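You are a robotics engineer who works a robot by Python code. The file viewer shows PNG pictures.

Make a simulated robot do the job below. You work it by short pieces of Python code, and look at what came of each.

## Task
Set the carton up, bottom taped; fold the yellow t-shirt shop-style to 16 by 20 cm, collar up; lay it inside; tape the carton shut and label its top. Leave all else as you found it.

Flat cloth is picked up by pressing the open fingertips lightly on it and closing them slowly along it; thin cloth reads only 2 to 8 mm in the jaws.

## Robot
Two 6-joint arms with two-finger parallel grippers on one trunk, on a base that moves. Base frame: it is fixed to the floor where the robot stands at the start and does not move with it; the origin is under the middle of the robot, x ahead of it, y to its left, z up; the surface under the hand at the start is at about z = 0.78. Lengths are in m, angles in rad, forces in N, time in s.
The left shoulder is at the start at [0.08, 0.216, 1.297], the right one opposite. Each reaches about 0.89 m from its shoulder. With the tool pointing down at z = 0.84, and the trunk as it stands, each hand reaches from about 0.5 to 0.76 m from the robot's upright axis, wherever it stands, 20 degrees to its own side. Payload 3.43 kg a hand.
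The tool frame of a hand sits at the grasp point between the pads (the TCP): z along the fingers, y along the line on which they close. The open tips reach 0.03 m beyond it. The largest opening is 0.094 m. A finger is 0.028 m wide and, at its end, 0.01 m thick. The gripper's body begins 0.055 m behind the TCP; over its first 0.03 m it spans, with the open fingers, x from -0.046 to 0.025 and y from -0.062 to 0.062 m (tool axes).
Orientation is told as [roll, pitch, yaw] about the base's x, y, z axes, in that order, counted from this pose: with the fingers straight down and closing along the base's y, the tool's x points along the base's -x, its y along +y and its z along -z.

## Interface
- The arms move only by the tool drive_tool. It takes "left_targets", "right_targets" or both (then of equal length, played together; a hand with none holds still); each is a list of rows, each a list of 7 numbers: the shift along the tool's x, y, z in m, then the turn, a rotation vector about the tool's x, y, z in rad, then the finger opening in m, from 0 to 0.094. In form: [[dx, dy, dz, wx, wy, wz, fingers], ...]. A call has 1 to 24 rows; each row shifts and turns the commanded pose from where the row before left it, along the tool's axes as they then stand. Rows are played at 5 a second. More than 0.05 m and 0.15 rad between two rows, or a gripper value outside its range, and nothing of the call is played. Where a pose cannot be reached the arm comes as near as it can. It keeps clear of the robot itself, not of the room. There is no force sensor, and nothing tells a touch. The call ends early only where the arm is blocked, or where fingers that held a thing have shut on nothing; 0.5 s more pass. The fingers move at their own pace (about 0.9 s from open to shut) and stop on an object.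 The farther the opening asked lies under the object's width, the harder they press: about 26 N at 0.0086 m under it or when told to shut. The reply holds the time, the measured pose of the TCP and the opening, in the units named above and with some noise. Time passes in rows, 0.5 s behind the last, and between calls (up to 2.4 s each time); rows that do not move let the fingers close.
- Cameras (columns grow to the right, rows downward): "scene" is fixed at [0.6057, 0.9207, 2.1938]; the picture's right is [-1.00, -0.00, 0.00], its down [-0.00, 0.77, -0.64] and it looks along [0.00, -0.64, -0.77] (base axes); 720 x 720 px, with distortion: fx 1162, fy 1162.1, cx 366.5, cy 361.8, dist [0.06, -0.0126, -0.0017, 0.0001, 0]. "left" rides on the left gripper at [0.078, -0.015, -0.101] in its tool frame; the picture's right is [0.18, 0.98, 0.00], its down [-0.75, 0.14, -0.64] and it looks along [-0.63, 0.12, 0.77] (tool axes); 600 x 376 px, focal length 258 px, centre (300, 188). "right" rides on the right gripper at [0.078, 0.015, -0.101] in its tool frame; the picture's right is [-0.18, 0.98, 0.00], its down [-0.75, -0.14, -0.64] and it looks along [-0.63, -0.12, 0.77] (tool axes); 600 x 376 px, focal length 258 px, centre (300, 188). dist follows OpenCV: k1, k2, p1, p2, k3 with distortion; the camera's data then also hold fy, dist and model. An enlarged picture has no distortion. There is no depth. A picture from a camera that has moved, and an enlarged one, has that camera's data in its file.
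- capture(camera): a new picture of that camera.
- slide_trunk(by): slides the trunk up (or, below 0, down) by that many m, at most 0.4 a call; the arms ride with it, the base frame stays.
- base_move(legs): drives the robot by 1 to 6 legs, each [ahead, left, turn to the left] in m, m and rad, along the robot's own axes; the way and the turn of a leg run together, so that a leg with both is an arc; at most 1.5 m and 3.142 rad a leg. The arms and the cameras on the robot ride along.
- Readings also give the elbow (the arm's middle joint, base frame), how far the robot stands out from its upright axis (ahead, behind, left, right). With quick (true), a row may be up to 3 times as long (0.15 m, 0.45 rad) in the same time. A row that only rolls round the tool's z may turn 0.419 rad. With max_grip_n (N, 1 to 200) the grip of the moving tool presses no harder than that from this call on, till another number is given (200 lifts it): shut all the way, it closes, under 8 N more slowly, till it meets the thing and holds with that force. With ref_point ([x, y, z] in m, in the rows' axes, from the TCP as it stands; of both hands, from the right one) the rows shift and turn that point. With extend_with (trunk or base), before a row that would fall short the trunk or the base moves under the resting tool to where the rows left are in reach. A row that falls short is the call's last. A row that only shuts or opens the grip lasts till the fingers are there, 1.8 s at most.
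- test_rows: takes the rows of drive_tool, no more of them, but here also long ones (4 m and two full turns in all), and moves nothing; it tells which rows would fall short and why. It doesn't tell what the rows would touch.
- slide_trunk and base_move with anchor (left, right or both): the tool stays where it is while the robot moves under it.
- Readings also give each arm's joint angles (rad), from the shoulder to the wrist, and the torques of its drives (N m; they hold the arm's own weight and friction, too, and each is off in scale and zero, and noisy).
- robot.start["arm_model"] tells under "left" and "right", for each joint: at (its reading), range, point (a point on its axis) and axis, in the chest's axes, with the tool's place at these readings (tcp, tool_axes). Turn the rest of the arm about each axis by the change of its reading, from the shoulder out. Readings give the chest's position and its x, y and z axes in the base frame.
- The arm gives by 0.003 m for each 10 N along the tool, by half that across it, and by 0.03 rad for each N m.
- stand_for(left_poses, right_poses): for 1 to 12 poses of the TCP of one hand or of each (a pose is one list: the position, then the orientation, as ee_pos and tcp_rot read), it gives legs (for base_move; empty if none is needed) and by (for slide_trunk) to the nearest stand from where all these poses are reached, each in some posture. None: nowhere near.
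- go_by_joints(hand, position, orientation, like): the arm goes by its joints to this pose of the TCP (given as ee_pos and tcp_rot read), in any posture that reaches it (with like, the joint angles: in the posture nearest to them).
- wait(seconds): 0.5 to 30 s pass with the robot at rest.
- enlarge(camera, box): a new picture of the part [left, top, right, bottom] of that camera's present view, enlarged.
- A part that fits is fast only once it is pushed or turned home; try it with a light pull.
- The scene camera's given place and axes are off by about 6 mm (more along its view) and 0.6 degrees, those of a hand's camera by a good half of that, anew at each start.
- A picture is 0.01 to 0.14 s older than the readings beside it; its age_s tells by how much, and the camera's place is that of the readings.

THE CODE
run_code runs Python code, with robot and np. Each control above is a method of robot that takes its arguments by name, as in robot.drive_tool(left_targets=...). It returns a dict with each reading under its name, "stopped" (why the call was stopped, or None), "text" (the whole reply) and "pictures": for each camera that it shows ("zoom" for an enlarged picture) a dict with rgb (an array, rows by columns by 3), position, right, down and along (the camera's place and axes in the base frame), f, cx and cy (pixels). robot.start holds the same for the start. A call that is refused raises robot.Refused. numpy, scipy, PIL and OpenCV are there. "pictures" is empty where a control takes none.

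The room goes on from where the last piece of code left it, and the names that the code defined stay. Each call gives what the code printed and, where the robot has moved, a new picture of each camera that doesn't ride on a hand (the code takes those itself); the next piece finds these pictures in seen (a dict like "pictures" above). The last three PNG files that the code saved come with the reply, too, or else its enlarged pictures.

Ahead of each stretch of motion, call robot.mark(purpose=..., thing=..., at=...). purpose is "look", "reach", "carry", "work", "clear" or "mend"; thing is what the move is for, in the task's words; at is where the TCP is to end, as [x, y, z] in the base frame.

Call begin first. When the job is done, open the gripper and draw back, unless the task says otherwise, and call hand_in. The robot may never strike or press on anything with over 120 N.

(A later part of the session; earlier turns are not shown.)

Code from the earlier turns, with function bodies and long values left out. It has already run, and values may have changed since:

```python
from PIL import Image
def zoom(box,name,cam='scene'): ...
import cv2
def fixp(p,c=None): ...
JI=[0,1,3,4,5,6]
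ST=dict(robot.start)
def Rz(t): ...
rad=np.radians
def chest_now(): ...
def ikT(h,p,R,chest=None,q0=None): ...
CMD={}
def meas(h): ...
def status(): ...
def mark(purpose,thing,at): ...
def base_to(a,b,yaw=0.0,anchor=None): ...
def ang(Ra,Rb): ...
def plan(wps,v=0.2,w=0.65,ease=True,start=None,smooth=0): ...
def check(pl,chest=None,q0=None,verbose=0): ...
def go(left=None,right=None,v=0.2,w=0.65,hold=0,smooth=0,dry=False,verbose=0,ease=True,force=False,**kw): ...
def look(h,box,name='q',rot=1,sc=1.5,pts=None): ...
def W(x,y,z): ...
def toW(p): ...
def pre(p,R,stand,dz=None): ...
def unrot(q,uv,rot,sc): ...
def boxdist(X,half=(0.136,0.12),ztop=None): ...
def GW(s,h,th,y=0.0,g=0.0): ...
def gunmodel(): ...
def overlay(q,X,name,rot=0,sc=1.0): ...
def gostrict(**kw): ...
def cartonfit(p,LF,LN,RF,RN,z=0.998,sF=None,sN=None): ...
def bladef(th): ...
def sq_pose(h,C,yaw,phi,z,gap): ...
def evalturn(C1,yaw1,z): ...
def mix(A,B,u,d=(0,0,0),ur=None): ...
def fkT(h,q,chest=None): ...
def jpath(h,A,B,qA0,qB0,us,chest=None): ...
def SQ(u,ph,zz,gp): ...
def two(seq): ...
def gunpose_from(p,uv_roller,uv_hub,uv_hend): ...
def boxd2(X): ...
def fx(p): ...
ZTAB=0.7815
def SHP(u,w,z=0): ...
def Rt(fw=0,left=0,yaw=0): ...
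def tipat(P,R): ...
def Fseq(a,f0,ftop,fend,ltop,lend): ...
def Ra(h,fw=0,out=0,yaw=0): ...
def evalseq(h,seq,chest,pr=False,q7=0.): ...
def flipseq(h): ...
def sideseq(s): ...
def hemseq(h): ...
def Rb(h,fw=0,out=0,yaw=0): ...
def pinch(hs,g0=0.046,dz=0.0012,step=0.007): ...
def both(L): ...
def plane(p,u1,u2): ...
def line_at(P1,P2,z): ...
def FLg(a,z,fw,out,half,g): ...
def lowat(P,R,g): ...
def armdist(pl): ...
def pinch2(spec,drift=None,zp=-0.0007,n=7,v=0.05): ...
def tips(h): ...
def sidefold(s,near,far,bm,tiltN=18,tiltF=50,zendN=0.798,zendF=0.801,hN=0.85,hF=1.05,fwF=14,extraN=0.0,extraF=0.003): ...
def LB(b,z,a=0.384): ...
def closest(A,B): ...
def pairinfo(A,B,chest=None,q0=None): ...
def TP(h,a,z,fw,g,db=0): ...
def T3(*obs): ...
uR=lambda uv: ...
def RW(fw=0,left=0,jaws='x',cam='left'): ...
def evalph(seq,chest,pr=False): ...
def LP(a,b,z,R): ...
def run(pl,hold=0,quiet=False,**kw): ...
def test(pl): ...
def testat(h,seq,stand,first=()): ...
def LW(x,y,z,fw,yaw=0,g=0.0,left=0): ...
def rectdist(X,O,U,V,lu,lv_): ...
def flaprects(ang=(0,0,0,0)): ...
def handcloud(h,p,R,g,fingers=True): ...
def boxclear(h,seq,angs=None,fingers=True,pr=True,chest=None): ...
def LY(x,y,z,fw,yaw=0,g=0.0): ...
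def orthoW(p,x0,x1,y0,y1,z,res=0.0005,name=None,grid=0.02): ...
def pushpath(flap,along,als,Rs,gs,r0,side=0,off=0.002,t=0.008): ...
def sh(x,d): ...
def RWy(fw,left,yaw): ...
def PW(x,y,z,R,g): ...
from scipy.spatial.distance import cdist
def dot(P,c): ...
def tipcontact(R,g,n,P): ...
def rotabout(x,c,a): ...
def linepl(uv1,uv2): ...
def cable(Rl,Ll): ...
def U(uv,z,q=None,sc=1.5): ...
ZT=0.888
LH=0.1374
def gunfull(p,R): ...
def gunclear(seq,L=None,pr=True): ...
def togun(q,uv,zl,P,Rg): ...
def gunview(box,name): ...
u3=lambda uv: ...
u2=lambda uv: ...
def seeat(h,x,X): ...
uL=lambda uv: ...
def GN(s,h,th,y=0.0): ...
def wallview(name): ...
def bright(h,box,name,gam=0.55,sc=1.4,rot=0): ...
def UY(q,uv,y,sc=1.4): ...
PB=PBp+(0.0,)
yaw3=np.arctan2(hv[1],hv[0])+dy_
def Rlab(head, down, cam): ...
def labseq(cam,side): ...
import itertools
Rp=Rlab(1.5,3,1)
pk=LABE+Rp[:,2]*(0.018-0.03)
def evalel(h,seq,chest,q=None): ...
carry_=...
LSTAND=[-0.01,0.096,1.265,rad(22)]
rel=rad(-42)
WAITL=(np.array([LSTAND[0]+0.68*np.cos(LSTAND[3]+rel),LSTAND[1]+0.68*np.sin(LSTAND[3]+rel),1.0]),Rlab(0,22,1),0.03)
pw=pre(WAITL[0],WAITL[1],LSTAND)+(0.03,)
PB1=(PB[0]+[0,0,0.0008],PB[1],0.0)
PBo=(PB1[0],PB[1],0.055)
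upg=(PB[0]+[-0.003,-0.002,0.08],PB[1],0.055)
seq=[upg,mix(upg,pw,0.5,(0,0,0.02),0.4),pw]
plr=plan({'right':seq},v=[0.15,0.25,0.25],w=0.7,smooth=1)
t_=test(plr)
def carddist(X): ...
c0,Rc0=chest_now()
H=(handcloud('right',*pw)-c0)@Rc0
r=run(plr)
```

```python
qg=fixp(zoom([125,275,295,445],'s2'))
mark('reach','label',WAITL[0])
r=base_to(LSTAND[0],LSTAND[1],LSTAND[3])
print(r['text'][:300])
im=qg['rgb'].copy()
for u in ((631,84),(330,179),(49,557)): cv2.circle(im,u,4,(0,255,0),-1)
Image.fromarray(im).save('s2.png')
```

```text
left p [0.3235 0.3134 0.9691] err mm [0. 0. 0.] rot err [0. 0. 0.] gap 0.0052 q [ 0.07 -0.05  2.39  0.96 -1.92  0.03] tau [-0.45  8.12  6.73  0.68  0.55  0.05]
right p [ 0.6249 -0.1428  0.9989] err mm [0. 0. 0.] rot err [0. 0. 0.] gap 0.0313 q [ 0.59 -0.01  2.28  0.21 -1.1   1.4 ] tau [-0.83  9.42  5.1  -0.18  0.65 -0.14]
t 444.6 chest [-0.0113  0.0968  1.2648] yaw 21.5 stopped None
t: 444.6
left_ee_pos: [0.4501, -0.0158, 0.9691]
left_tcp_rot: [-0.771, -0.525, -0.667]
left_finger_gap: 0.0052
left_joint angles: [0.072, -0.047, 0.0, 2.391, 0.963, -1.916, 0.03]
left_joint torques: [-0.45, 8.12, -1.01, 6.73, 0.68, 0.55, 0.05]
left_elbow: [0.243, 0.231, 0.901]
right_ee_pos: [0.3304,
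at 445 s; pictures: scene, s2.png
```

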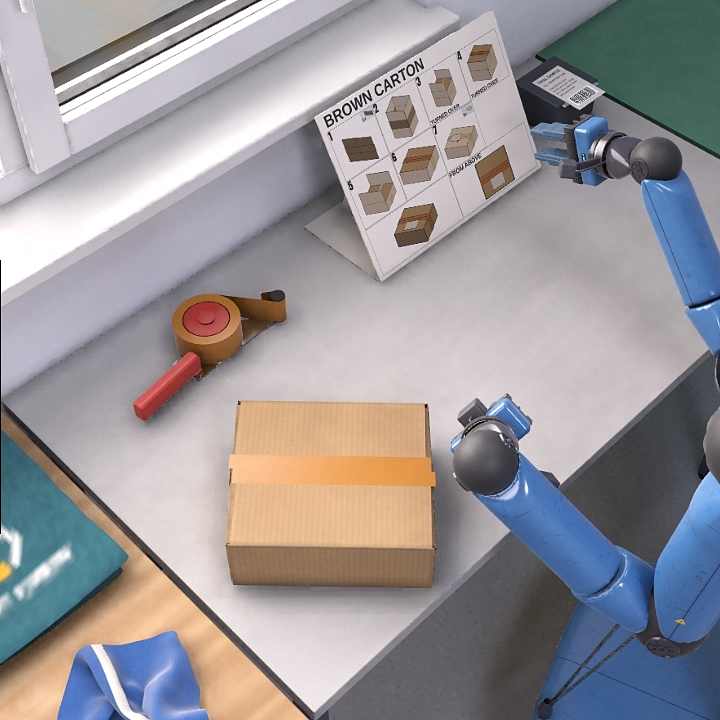

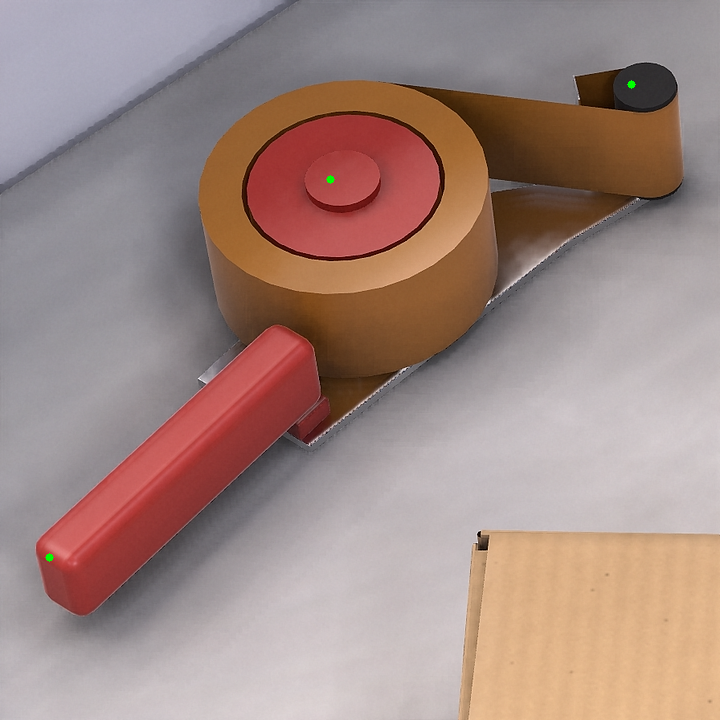

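```python
LY0=-0.069
Rq=Rlab(np.degrees(yaw3),19,1); far=W(0.057,LY0,ZT); pq=far-Rq[:,2]*(0.114-0.018+0.03)
for fw,lf,yw in((15,-20,0),(20,-15,0),(20,-20,30),(25,-20,45),(10,-25,0)):
    RLp=RWy(fw,lf,yw); Lp=PW(0.045,LY0,ZT,RLp,0.004); Lw=PW(0.02,0.05,0.96,RLp,0.004); Le=PW(-0.05,LY0,ZT,RLp,0.004)
    HR_=handcloud('right',pq,Rq,0.02); HL_=handcloud('left',*Lp)
    print(fw,lf,yw,np.round(evalph([('left',)+x[:2] for x in(Lw,Lp,Le)],None),3),'hand dist %.3f'%cdist(HR_,HL_).min(),'cam',toW(Lp[0]+RLp@[0.078,-0.015,-0.101]).round(3),'turn %.2f'%ang(RLp,CMD['left'][1]))
```

```text
15 -20 0 [0.033 0.    1.041] hand dist 0.020 cam [-0.064 -0.038  0.992] turn 0.94
20 -15 0 [0.021 0.    1.037] hand dist 0.012 cam [-0.073 -0.05   0.984] turn 1.00
20 -20 30 [0.008 0.    0.978] hand dist 0.019 cam [-0.06  -0.073  1.   ] turn 1.33
25 -20 45 [0.    0.054 0.97 ] hand dist 0.017 cam [-0.057 -0.086  1.001] turn 1.53
10 -25 0 [0.04  0.    1.042] hand dist 0.027 cam [-0.054 -0.027  0.998] turn 0.90
at 445 s; pictures: none, as the robot has not moved
```

```python
for fw,lf,yw in itertools.product((20,30,40),(-20,-35),(-45,-90)):
    RLp=RWy(fw,lf,yw); Lp=PW(0.045,LY0,ZT,RLp,0.004); Lw=PW(0.02,0.05,0.96,RLp,0.004); Le=PW(-0.05,LY0,ZT,RLp,0.004)
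    HR_=handcloud('right',pq,Rq,0.02); HL_=handcloud('left',*Lp)
    e=evalel('left',[Lw,Lp,Le],None if 0 else list(chest_now()[0])+[rad(21.5)],q=np.array(ST['left_joint angles']))
    print(fw,lf,yw,np.round(e,3),'hand dist %.3f'%cdist(HR_,HL_).min(),'zmin body %.3f'%handcloud('left',*Lp,fingers=False)[:,2].min(),'cam',toW(Lp[0]+RLp@[0.078,-0.015,-0.101]).round(3),'turn %.2f'%ang(RLp,CMD['left'][1]))
```

```text
20 -20 -45 [0.008 0.    0.276 0.92 ] hand dist 0.009 zmin body 0.948 cam [-0.054  0.018  0.967] turn 0.72
20 -20 -90 [0.008 0.    0.276 0.92 ] hand dist 0.010 zmin body 0.936 cam [-0.002  0.049  0.973] turn 1.15
20 -35 -45 [0.    0.1   0.27  0.911] hand dist 0.017 zmin body 0.919 cam [-0.045  0.043  0.942] turn 0.53
20 -35 -90 [0.    0.1   0.27  0.911] hand dist 0.015 zmin body 0.916 cam [0.01  0.07  0.942] turn 1.09
30 -20 -45 [0.    0.139 0.254 0.91 ] hand dist 0.006 zmin body 0.926 cam [-0.066  0.018  0.949] turn 0.83
30 -20 -90 [0.    0.139 0.254 0.91 ] hand dist 0.005 zmin body 0.922 cam [-0.016  0.049  0.964] turn 1.29
30 -35 -45 [0.    0.245 0.251 0.905] hand dist 0.007 zmin body 0.905 cam [-0.053  0.043  0.926] turn 0.68
30 -35 -90 [0.    0.245 0.251 0.905] hand dist 0.007 zmin body 0.907 cam [0.001 0.07  0.935] turn 1.25
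40 -20 -45 [0.    0.312 0.239 0.904] hand dist 0.005 zmin body 0.903 cam [-0.075  0.018  0.928] turn 0.97
40 -20 -90 [0.    0.312 0.239 0.904] hand dist 0.003 zmin body 0.907 cam [-0.028  0.049  0.952] turn 1.44
40 -35 -45 [0.    0.364 0.236 0.901] hand dist 0.003 zmin body 0.884 cam [-0.058  0.043  0.908] turn 0.84
40 -35 -90 [0.    0.364 0.236 0.901] hand dist 0.004 zmin body 0.894 cam [-0.007  0.07   0.926] turn 1.41
at 445 s; pictures: none, as the robot has not moved
```

```python
for fw,lf,yw in itertools.product((5,12,18),(-35,-45),(-20,-45,-70)):
    RLp=RWy(fw,lf,yw); Lp=(lowat(W(0.047,LY0,ZT),RLp,0.004),RLp,0.004); Lw=PW(0.02,0.05,0.96,RLp,0.004); Le=(lowat(W(-0.05,LY0,ZT),RLp,0.004),RLp,0.004)
    HR_=handcloud('right',pq,Rq,0.02); HL_=handcloud('left',*Lp)
    e=evalel('left',[Lw,Lp,Le],list(chest_now()[0])+[rad(21.5)],q=np.array(ST['left_joint angles']))
    print(fw,lf,yw,np.round(e,3),ikT('left',*Lp[:2])[0][JI].round(2),'hand dist %.3f'%cdist(HR_,HL_).min(),'zmin body %.3f'%handcloud('left',*Lp,fingers=False)[:,2].min(),'turn %.2f'%ang(RLp,CMD['left'][1]))
```

```text
5 -35 -20 [0.024 0.    0.384 0.957] [ 0.1   0.49  1.59  0.56 -1.76  0.15] hand dist 0.052 zmin body 0.931 turn 0.55
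5 -35 -45 [0.024 0.    0.384 0.957] [ 0.1   0.5   1.59  0.56 -1.76 -0.29] hand dist 0.042 zmin body 0.936 turn 0.35
5 -35 -70 [0.024 0.    0.384 0.957] [ 0.1   0.49  1.59  0.56 -1.76 -0.72] hand dist 0.044 zmin body 0.939 turn 0.57
5 -45 -20 [0.    0.029 0.298 0.919] [ 0.16  0.45  1.58  0.73 -1.67  0.09] hand dist 0.054 zmin body 0.915 turn 0.47
5 -45 -45 [0.    0.029 0.299 0.919] [ 0.16  0.45  1.59  0.73 -1.67 -0.34] hand dist 0.047 zmin body 0.922 turn 0.23
5 -45 -70 [0.    0.029 0.298 0.919] [ 0.16  0.45  1.58  0.73 -1.67 -0.78] hand dist 0.048 zmin body 0.916 turn 0.52
12 -35 -20 [0.    0.005 0.29  0.919] [ 0.09  0.44  1.68  0.51 -1.69  0.1 ] hand dist 0.046 zmin body 0.931 turn 0.53
12 -35 -45 [0.    0.005 0.29  0.919] [ 0.09  0.44  1.68  0.51 -1.69 -0.34] hand dist 0.032 zmin body 0.939 turn 0.43
12 -35 -70 [0.    0.005 0.29  0.919] [ 0.09  0.43  1.68  0.51 -1.69 -0.78] hand dist 0.034 zmin body 0.934 turn 0.68
12 -45 -20 [0.    0.094 0.285 0.914] [ 0.15  0.4   1.66  0.7  -1.6   0.03] hand dist 0.048 zmin body 0.915 turn 0.44
12 -45 -45 [0.    0.094 0.285 0.914] [ 0.15  0.4   1.66  0.7  -1.6  -0.41] hand dist 0.039 zmin body 0.920 turn 0.33
12 -45 -70 [0.    0.094 0.285 0.914] [ 0.15  0.4   1.66  0.7  -1.6  -0.85] hand dist 0.041 zmin body 0.911 turn 0.64
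18 -35 -20 [0.    0.075 0.277 0.914] [ 0.07  0.39  1.75  0.47 -1.62  0.05] hand dist 0.037 zmin body 0.930 turn 0.54
18 -35 -45 [0.    0.075 0.277 0.914] [ 0.07  0.38  1.75  0.47 -1.62 -0.38] hand dist 0.024 zmin body 0.932 turn 0.51
18 -35 -70 [0.    0.075 0.277 0.914] [ 0.07  0.38  1.75  0.47 -1.62 -0.82] hand dist 0.027 zmin body 0.927 turn 0.77
18 -45 -20 [0.    0.157 0.274 0.91 ] [ 0.14  0.35  1.72  0.67 -1.54 -0.03] hand dist 0.039 zmin body 0.915 turn 0.44
18 -45 -45 [0.    0.157 0.273 0.91 ] [ 0.14  0.35  1.72  0.67 -1.54 -0.47] hand dist 0.034 zmin body 0.912 turn 0.43
18 -45 -70 [0.    0.157 0.273 0.91 ] [ 0.14  0.35  1.72  0.67 -1.53 -0.91] hand dist 0.036 zmin body 0.906 turn 0.74
at 445 s; pictures: none, as the robot has not moved
```

```python
RLp=RWy(14,-42,-40); Lw=PW(0.03,0.05,0.955,RLp,0.004)
prg=(pk-Rp[:,2]*0.045,Rp,0.03)
R0_=CMD['right']+(0.03,); L0_=CMD['left']+(0.004,)
Rs_=[(np.array([0.635,-0.34,0.925]),Rlab(0,10,1),0.03),(np.array([0.668,-0.43,0.868]),Rlab(1.5,4,1),0.03),prg]
Ls_=[mix(L0_,Lw,0.6,(0,0,0.015)),Lw,Lw]
pl=plan({'left':Ls_,'right':Rs_},v=[0.25,0.2,0.1],w=0.6,smooth=1); check(pl); t_=test(pl)
print('card',min(carddist(handcloud('right',*x)) for x in pl['right']),'box',min(boxdist(handcloud('left',*x),(LH,0.12),ZT) for x in pl['left']))
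assert 'every row' in t_['text']
mark('reach','label',pk)
r=run(pl)
qr=look('right',[150,60,450,360],'r1',rot=1,sc=1.5)
r_=robot.capture(camera='right'); Image.fromarray(np.rot90(r_['pictures']['right']['rgb'],1)).resize((564,900)).save('r0.png')
ql_=fixp(zoom([500,35,660,195],'lab'))
```

```text
check left rows 10 ikerr 0.0001 margin 0.01 dq 0.08 handzmin 0.9388 armzmin 1.001 q [ 0.39  0.38  1.92  0.77 -1.9  -0.34]
check right rows 10 ikerr 0.0001 margin 0.34 dq 0.21 handzmin 0.8089 armzmin 0.819 q [ 1.18  0.5   0.89  1.67 -0.83 -0.21]
TEST every row is in reach
card 0.12124069247640148 box 0.055144285416763084
left p [0.4216 0.5537 0.976 ] err mm [ 1.2 -0.6 -0.6] rot err [-0.004  0.     0.001] gap 0.0052 q [ 0.38  0.38  1.92  0.78 -1.9  -0.34] tau [-0.99 19.11  6.08  0.55  0.46  0.16]
right p [ 0.7018 -0.4365  0.8574] err mm [ 0.7 -0.  -0.6] rot err [0.002 0.003 0.   ] gap 0.0313 q [ 1.18  0.5   0.89  1.66 -0.83 -0.2 ] tau [-1.02 17.37  5.19  0.35 -0.38 -0.11]
t 447.7 chest [-0.0108  0.0968  1.2648] yaw 21.5 stopped None
at 448 s; pictures: scene, r1.png, r0.png, lab.png
```

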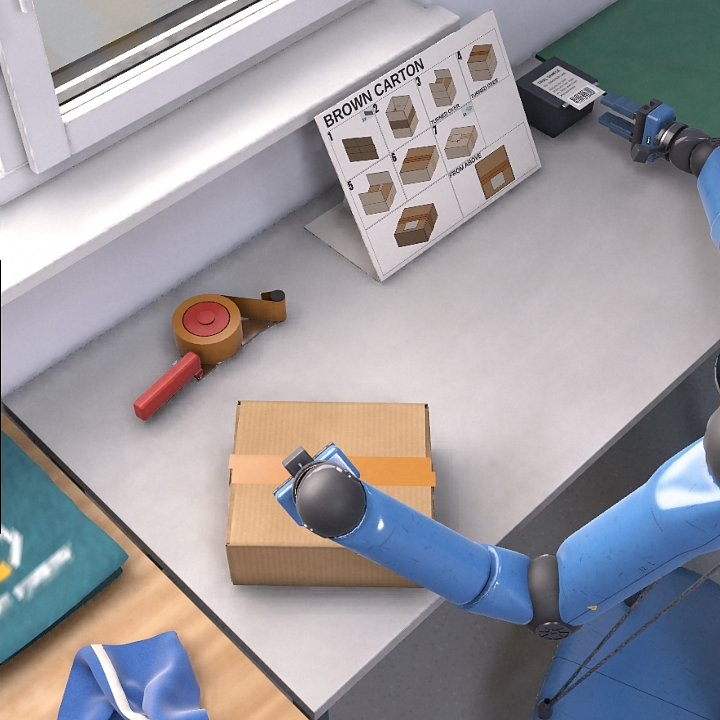

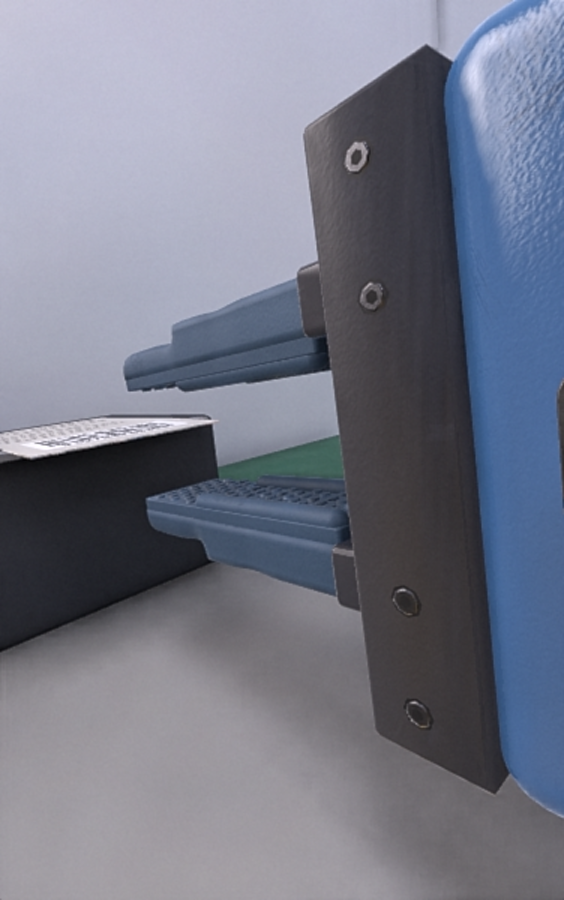

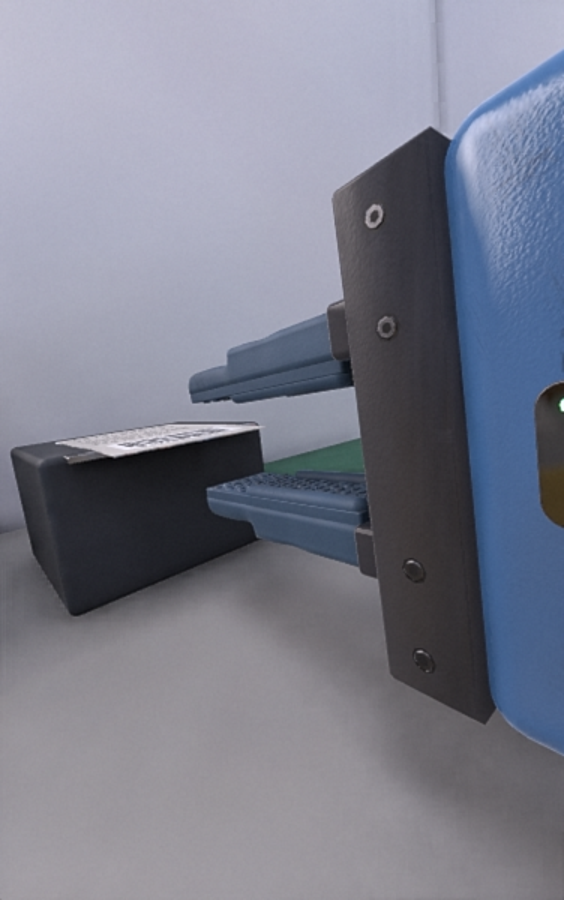

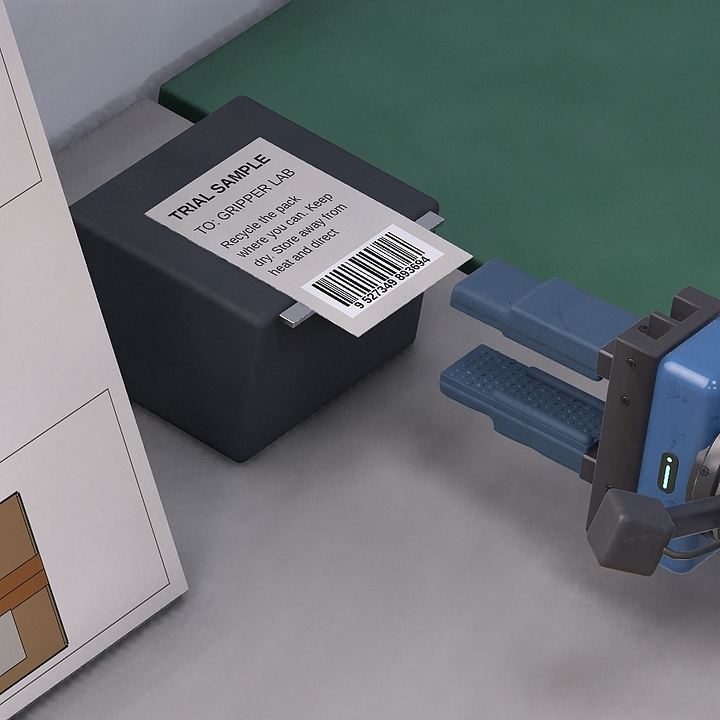

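```python
qr=look('right',[270,55,360,190],'r1',rot=1,sc=1.5); print(qr['rgb'].shape)
```

```text
(376, 600, 3)
at 448 s; pictures: r1.png
```

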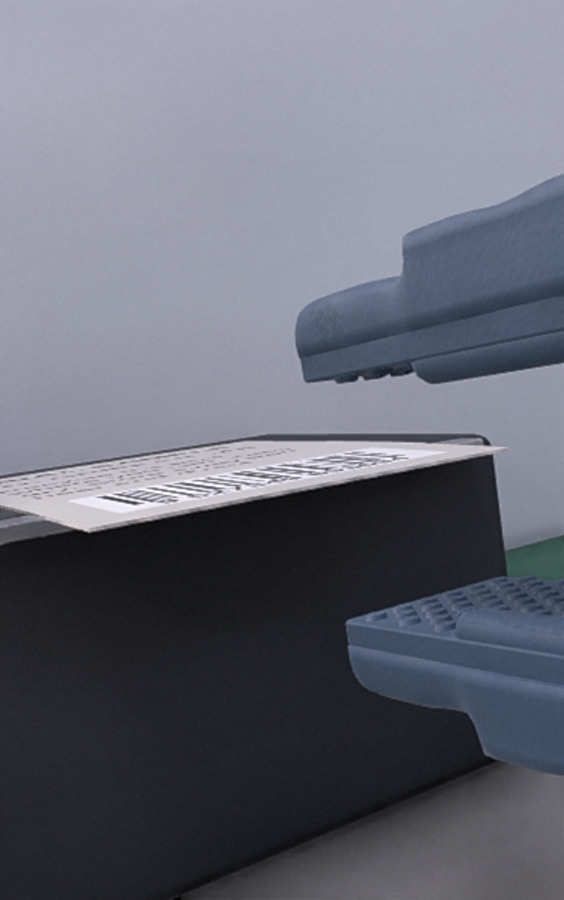

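```python
A_=T3((qr,unrot(qr,(90,531),1,1.5)),(ql_,(358,336))); B_=T3((qr,unrot(qr,(509,447),1,1.5)),(ql_,(473,256)))
print(A_,B_)
print('lower tip',T3((qr,unrot(qr,(347,622),1,1.5)),(ql_,(441,372))),'upper tip',T3((qr,unrot(qr,(304,381),1,1.5)),(ql_,(451,306))))
p_,R_=meas('right'); print((p_+R_@[0.014,-0.0156,0.03]).round(4),(p_+R_@[0.014,0.0156,0.03]).round(4))
```

```text
(array([ 0.758 , -0.3988,  0.8543]), array([0.0006, 0.0006])) (array([ 0.759 , -0.473 ,  0.8553]), array([0.0003, 0.0003]))
lower tip (array([ 0.7306, -0.422 ,  0.8392]), array([0.0006, 0.0006])) upper tip (array([ 0.7314, -0.4214,  0.8721]), array([0.0003, 0.0003]))
[ 0.7305 -0.4217  0.8402] [ 0.7323 -0.4218  0.8713]
at 448 s; pictures: none, as the robot has not moved
```

```python
Rp=Rlab(0.9,2,1); pk=np.array([0.7585,-0.436,0.8552])+Rp[:,2]*(0.0175-0.03)
mark('reach','label',pk)
r=go(right=[(pk-Rp[:,2]*0.015,Rp,0.022),(pk,Rp,0.018)],v=0.06)
if not r['stopped']:
    r=run({'right':[(pk,Rp,0.0)]})
qr=look('right',[260,60,360,210],'r1',rot=1,sc=1.5)
ql_=fixp(zoom([500,35,660,195],'lab'))
```

```text
check right rows 5 ikerr 0.0000 margin 0.53 dq 0.09 handzmin 0.8056 armzmin 0.815 q [ 1.12  0.67  0.57  1.87 -0.8  -0.44]
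left p [0.4216 0.5539 0.976 ] err mm [ 1.1 -0.4 -0.6] rot err [-0.004  0.     0.001] gap 0.0052 q [ 0.38  0.38  1.92  0.78 -1.9  -0.34] tau [-1.09 18.77  6.44  0.61  0.43  0.05]
right p [ 0.7466 -0.4362  0.8548] err mm [ 0.6  0.  -0.8] rot err [ 0.003  0.005 -0.001] gap 0.0194 q [ 1.11  0.67  0.57  1.86 -0.79 -0.44] tau [-0.67 19.77  4.56  0.35 -0.71 -0.16]
t 449.2 chest [-0.011   0.0969  1.2648] yaw 21.5 stopped None
left p [0.421  0.5544 0.9759] err mm [ 0.5  0.2 -0.7] rot err [-0.004  0.     0.001] gap 0.0052 q [ 0.39  0.38  1.91  0.78 -1.9  -0.34] tau [-0.11 18.29  6.09  0.71  0.41  0.01]
right p [ 0.7469 -0.4362  0.8573] err mm [ 0.9 -0.   1.7] rot err [ 0.    -0.003 -0.001] gap 0.0004 q [ 1.11  0.67  0.56  1.87 -0.8  -0.44] tau [-0.6  16.91  3.65 -0.04 -0.31 -0.13]
t 450.0 chest [-0.0113  0.097   1.2649] yaw 21.5 stopped None
at 450 s; pictures: scene, r1.png, lab.png
```

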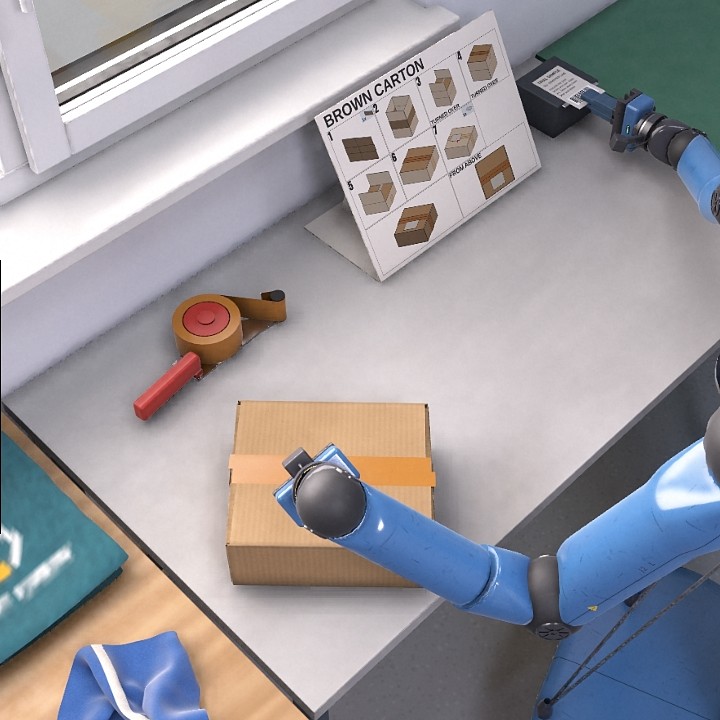

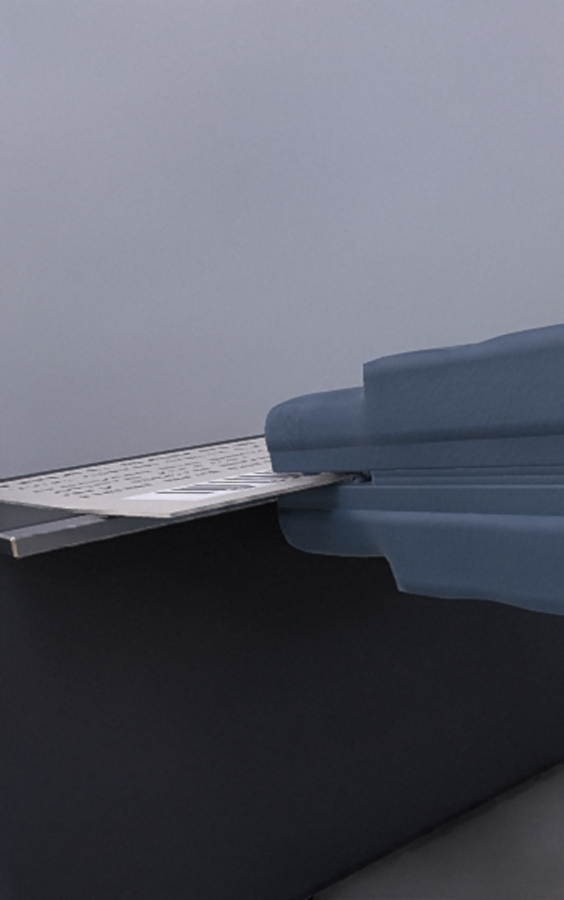

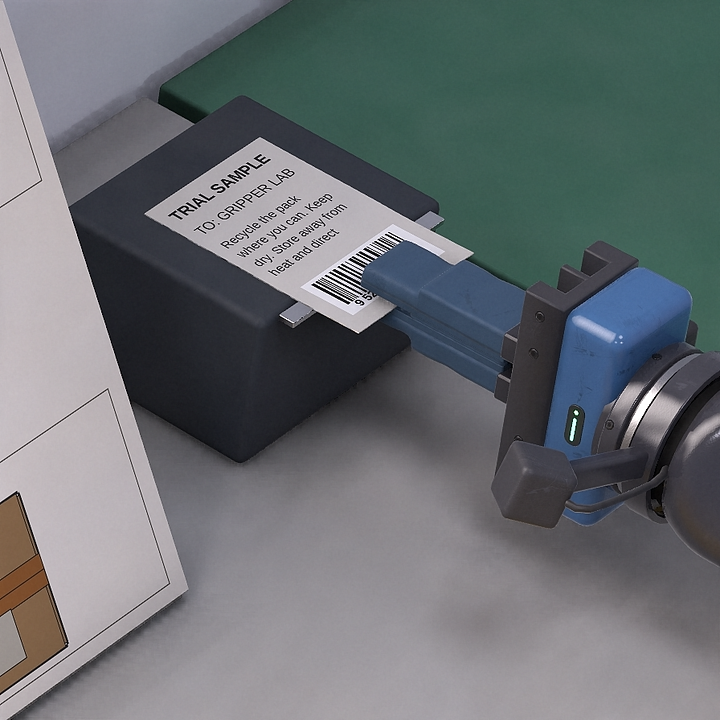

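```python
pp1=(pk+[-0.02,0,0.006],Rp,0.0); pp2=(pk+[-0.05,-0.001,0.03],Rlab(0.9,3,1),0.0)
mark('carry','label',pq)
r=go(right=[pp1,pp2],v=[0.04,0.08])
qr=look('right',[200,0,400,200],'r1',rot=1,sc=1.5)
ql_=fixp(zoom([500,35,660,195],'lab'))
```

```text
check right rows 7 ikerr 0.0001 margin 0.56 dq 0.11 handzmin 0.8065 armzmin 0.816 q [ 1.18  0.45  1.05  1.56 -0.82 -0.05]
left p [0.4212 0.5542 0.9759] err mm [ 0.8 -0.  -0.7] rot err [-0.004  0.     0.001] gap 0.0052 q [ 0.39  0.38  1.91  0.78 -1.9  -0.34] tau [-0.05 18.99  6.33  0.64  0.39  0.1 ]
right p [ 0.6965 -0.437   0.8853] err mm [ 0.5  0.2 -0.3] rot err [0.002 0.003 0.002] gap 0.0004 q [ 1.18  0.45  1.05  1.56 -0.82 -0.04] tau [-1.26 17.65  5.12  0.56 -0.24 -0.25]
t 451.7 chest [-0.0108  0.0968  1.2648] yaw 21.5 stopped None
at 452 s; pictures: scene, r1.png, lab.png
```

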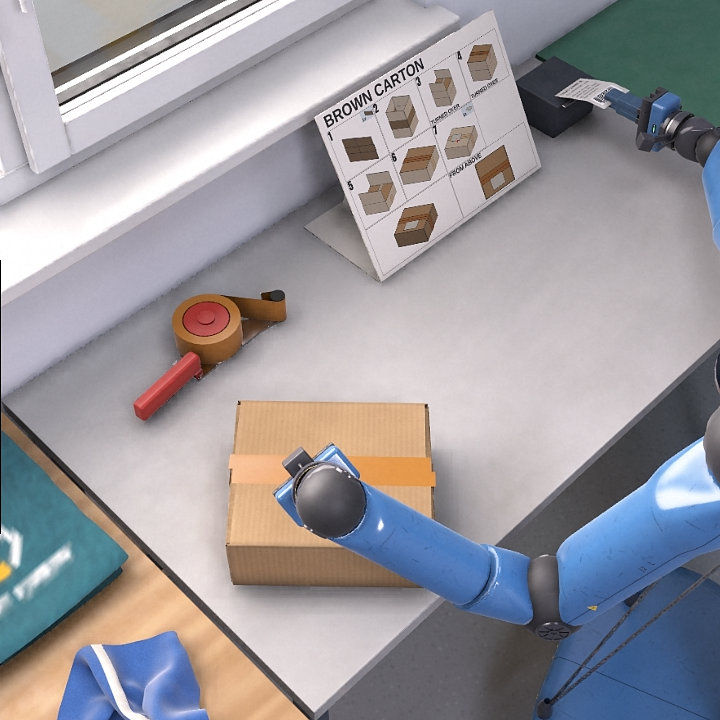

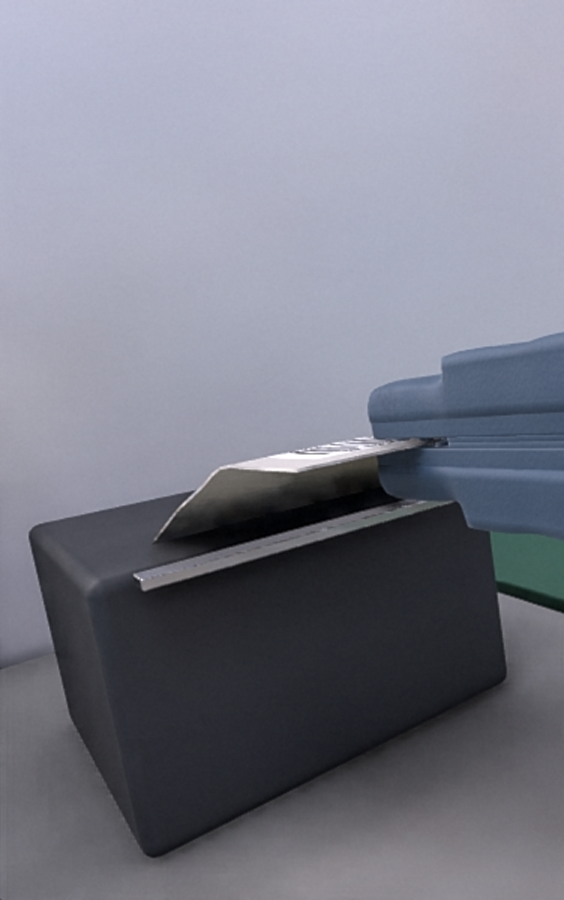

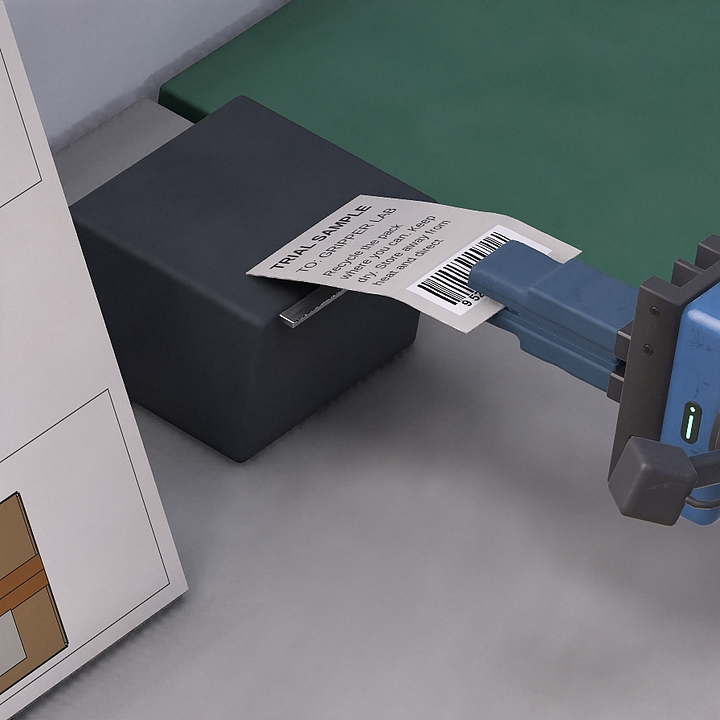

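```python
YD=np.degrees(yaw3)
def labpose(x,z,pitch,y=None,dyaw=0,g=0.0):
    R=Rlab(YD+dyaw,pitch,1); return (tipat(W(x,LY0 if y is None else y,z),R),R,g)
hovL=labpose(-0.025,0.972,16)
Rs_=[(np.array([0.665,-0.42,0.94]),Rlab(1,5,1),0),(np.array([0.635,-0.30,1.0]),Rlab(3,8,1),0),(np.array([0.60,0.0,1.02]),Rlab(20,11,1),0),(np.array([0.51,0.28,1.005]),Rlab(40,14,1),0),hovL]
pl=plan({'right':Rs_},v=[0.15,0.25,0.28,0.28,0.15],w=0.6,smooth=2); check(pl); t_=test(pl)
lab=lambda p,R: np.array([[x,y,z] for x in(-0.04,0.04) for y,z in((0,0.05),(-0.03,0.125),(-0.05,0.11))])@R.T+p
print('card',min(carddist(np.vstack([handcloud('right',*x),lab(*x[:2])])) for x in pl['right']),'box',min(boxdist(np.vstack([handcloud('right',*x),lab(*x[:2])]),(LH,0.12),ZT) for x in pl['right']))
print(armdist({'right':pl['right'],'left':[CMD['left']+(0.004,)]*len(pl['right'])}).min())
assert 'every row' in t_['text']
mark('carry','label',hovL[0])
r=run(pl)
qr=look('right',[200,0,400,200],'r1',rot=1,sc=1.5)
qc=fixp(zoom([230,340,470,580],'s2'))
r_=robot.capture(camera='left'); Image.fromarray(r_['pictures']['left']['rgb']).resize((1200,752)).save('l0.png')
```

```text
check right rows 21 ikerr 0.0000 margin 0.21 dq 0.18 handzmin 0.8542 armzmin 0.865 q [-0.69  0.14  1.95 -0.34 -0.84  1.88]
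TEST every row is in reach
card 0.045264951215871804 box 0.013885926737724152
0.106
Traceback (most recent call last):
  File "code326", line 12, in <module>
    r=run(pl)
  File "code227", line 10, in run
    r=robot.drive_tool(**args,**kw); upd(r)
Refused: row 6 steps farther than a row can; nothing moved
at 452 s; pictures: scene
```

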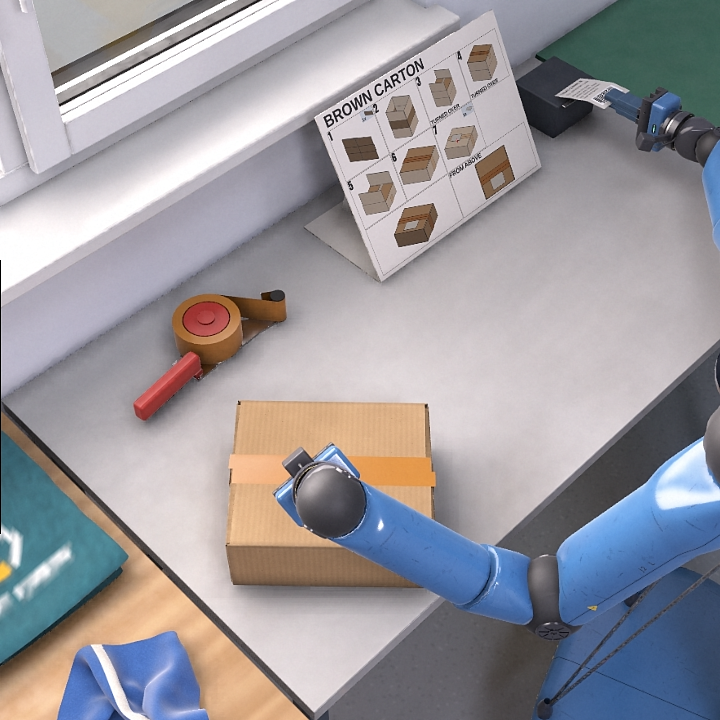

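```python
hovL=labpose(-0.025,0.975,14); Rs_[-1]=hovL
pl=plan({'right':Rs_},v=[0.15,0.23,0.24,0.24,0.15],w=0.6,smooth=2); check(pl); t_=test(pl)
assert 'every row' in t_['text']
mark('carry','label',hovL[0])
r=run(pl)
qr=look('right',[200,0,400,200],'r1',rot=1,sc=1.5)
qc=fixp(zoom([230,340,470,580],'s2'))
r_=robot.capture(camera='left'); Image.fromarray(r_['pictures']['left']['rgb']).resize((1200,752)).save('l0.png')
```

```text
check right rows 23 ikerr 0.0000 margin 0.22 dq 0.17 handzmin 0.8542 armzmin 0.865 q [-0.69  0.13  1.94 -0.36 -0.79  1.9 ]
TEST every row is in reach
left p [0.4213 0.5543 0.9759] err mm [ 0.8  0.  -0.7] rot err [-0.004  0.     0.001] gap 0.0052 q [ 0.39  0.38  1.91  0.78 -1.9  -0.34] tau [-0.87 18.86  6.21  0.66  0.38  0.  ]
right p [0.4659 0.401  0.9831] err mm [0.5 0.1 0.8] rot err [ 0.002  0.003 -0.003] gap 0.0004 q [-0.69  0.13  1.94 -0.36 -0.79  1.9 ] tau [-0.21 11.38  5.6  -0.39  0.72 -0.13]
t 456.9 chest [-0.0109  0.0968  1.2648] yaw 21.5 stopped None
at 457 s; pictures: scene, r1.png, s2.png, l0.png
```

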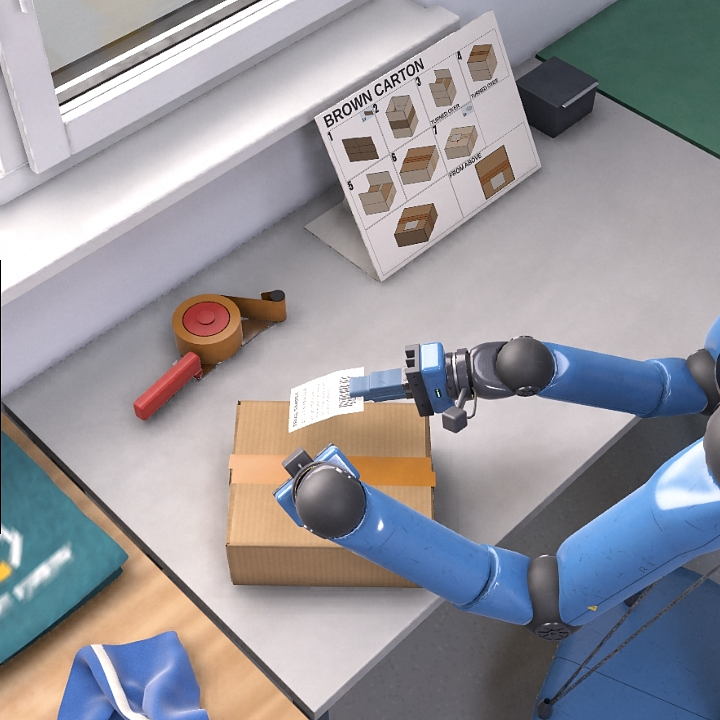

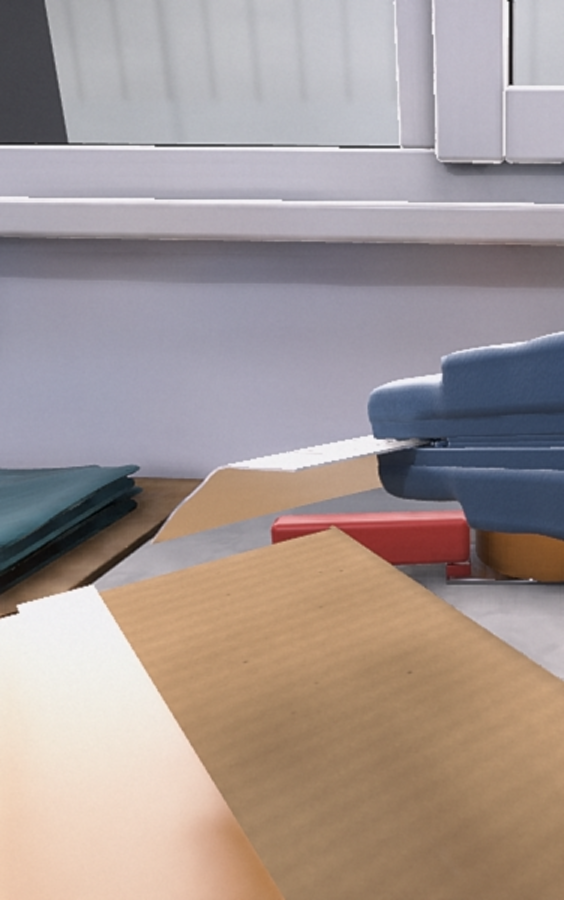

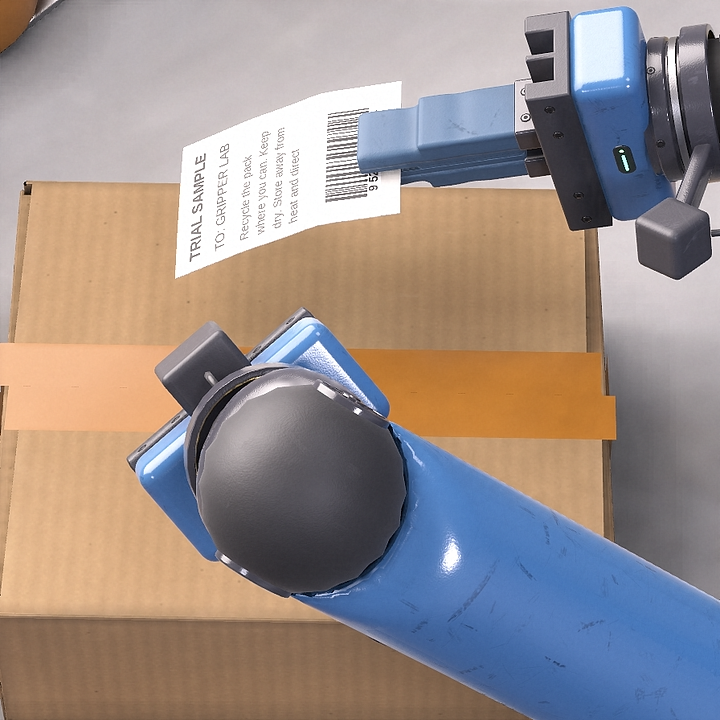

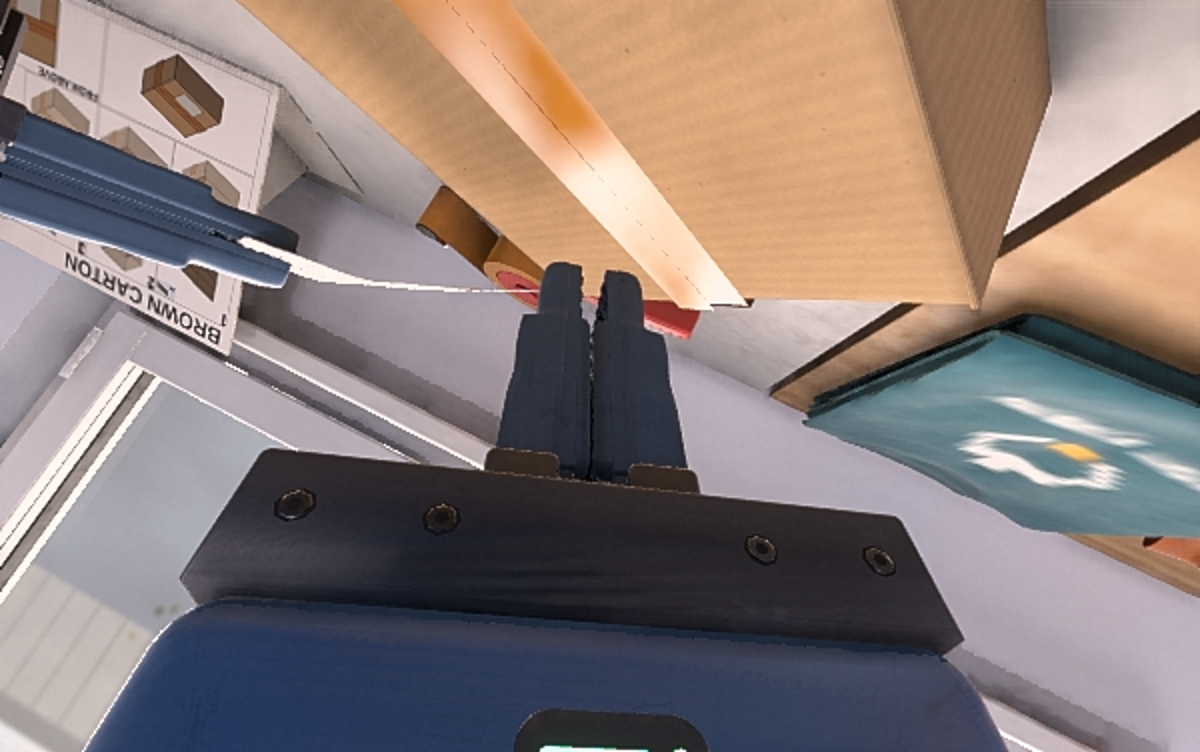

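```python
FLc=T3((qr,unrot(qr,(156,542),1,1.5)),(qc,(175,278))); NLc=T3((qr,unrot(qr,(296,471),1,1.5)),(qc,(400,213))); Hc=T3((qr,unrot(qr,(220,467),1,1.5)),(qc,(330,222)))
for nm,x in(('far-left',FLc),('near-left',NLc),('hinge',Hc)): print(nm,toW(x[0]).round(4),x[1])
print('far-right',U((183,146),FLc[0][2],qc,1).round(4),'near-right',U((401,82),NLc[0][2],qc,1).round(4))
print('tape right border',U((60,344),ZT,qc,1).round(4),U((600,353),ZT,qc,1).round(4),'carton right edge',U((35,183),0.886,qc,1).round(4),U((525,191),0.886,qc,1).round(4))
print('tips',toW(tips('right')).round(4))
```

```text
far-left [ 0.0592 -0.0314  0.9309] [0.0012 0.0012]
near-left [-0.0427 -0.0312  0.9803] [0.0006 0.0006]
hinge [-0.0116 -0.0301  0.9734] [0.0001 0.0001]
far-right [ 0.06   -0.1064  0.9309] near-right [-0.0415 -0.1057  0.9803]
tape right border [ 0.1137 -0.0232  0.888 ] [-0.1343 -0.0226  0.888 ] carton right edge [ 0.1337 -0.1186  0.886 ] [-0.1003 -0.118   0.886 ]
tips [-0.025 -0.069  0.975]
at 457 s; pictures: none, as the robot has not moved
```

```python
LY0=-0.0705
Rs_=[labpose(-0.024,0.94,18),labpose(-0.031,0.926,20),labpose(-0.036,0.913,22)]
Lw_=CMD['left']+(0.004,)
Lh_=(lowat(W(0.047,-0.05,ZT+0.03),RLp,0.004),RLp,0.004)
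Ls_=[mix(Lw_,Lh_,0.4,(0,0,0.008)),mix(Lw_,Lh_,0.75,(0,0,0.006)),Lh_]
pl=plan({'left':Ls_,'right':Rs_},v=[0.08,0.06,0.04],w=0.3,smooth=1); check(pl); t_=test(pl)
print('hand-hand',min(cdist(handcloud('right',*a),handcloud('left',*b)).min() for a,b in zip(pl['right'],pl['left'])),'box',boxdist(handcloud('right',*Rs_[-1]),(LH,0.12),ZT),armdist(pl).min())
assert 'every row' in t_['text']
mark('carry','label',Rs_[-1][0])
r=run(pl)
qr=look('right',[200,0,400,200],'r1',rot=1,sc=1.5)
qc=fixp(zoom([250,360,450,560],'s2'))
ql=look('left',[100,40,400,230],'l0',rot=2,sc=1.6)
```

```text
check left rows 11 ikerr 0.0001 margin 0.12 dq 0.03 handzmin 0.9173 armzmin 0.968 q [ 0.17  0.42  1.76  0.65 -1.7  -0.29]
check right rows 11 ikerr 0.0001 margin 0.64 dq 0.02 handzmin 0.8966 armzmin 0.890 q [-0.69  0.1   1.88 -0.33 -0.83  1.9 ]
TEST every row is in reach
hand-hand 0.06254284257611399 box 0.004919264584612448 0.06
left p [0.5051 0.4963 0.9508] err mm [ 1.1 -0.4 -0.7] rot err [-0.004  0.002  0.001] gap 0.0052 q [ 0.17  0.42  1.76  0.65 -1.7  -0.28] tau [-1.34 20.41  6.63  0.58  0.51  0.05]
right p [0.4609 0.393  0.9247] err mm [1.2 0.1 0.5] rot err [ 0.003 -0.    -0.003] gap 0.0004 q [-0.69  0.1   1.88 -0.33 -0.83  1.9 ] tau [-0.68 12.16  5.67 -0.42  0.63 -0.22]
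t 459.4 chest [-0.0108  0.0969  1.2648] yaw 21.5 stopped None
at 459 s; pictures: scene, r1.png, s2.png, l0.png
```

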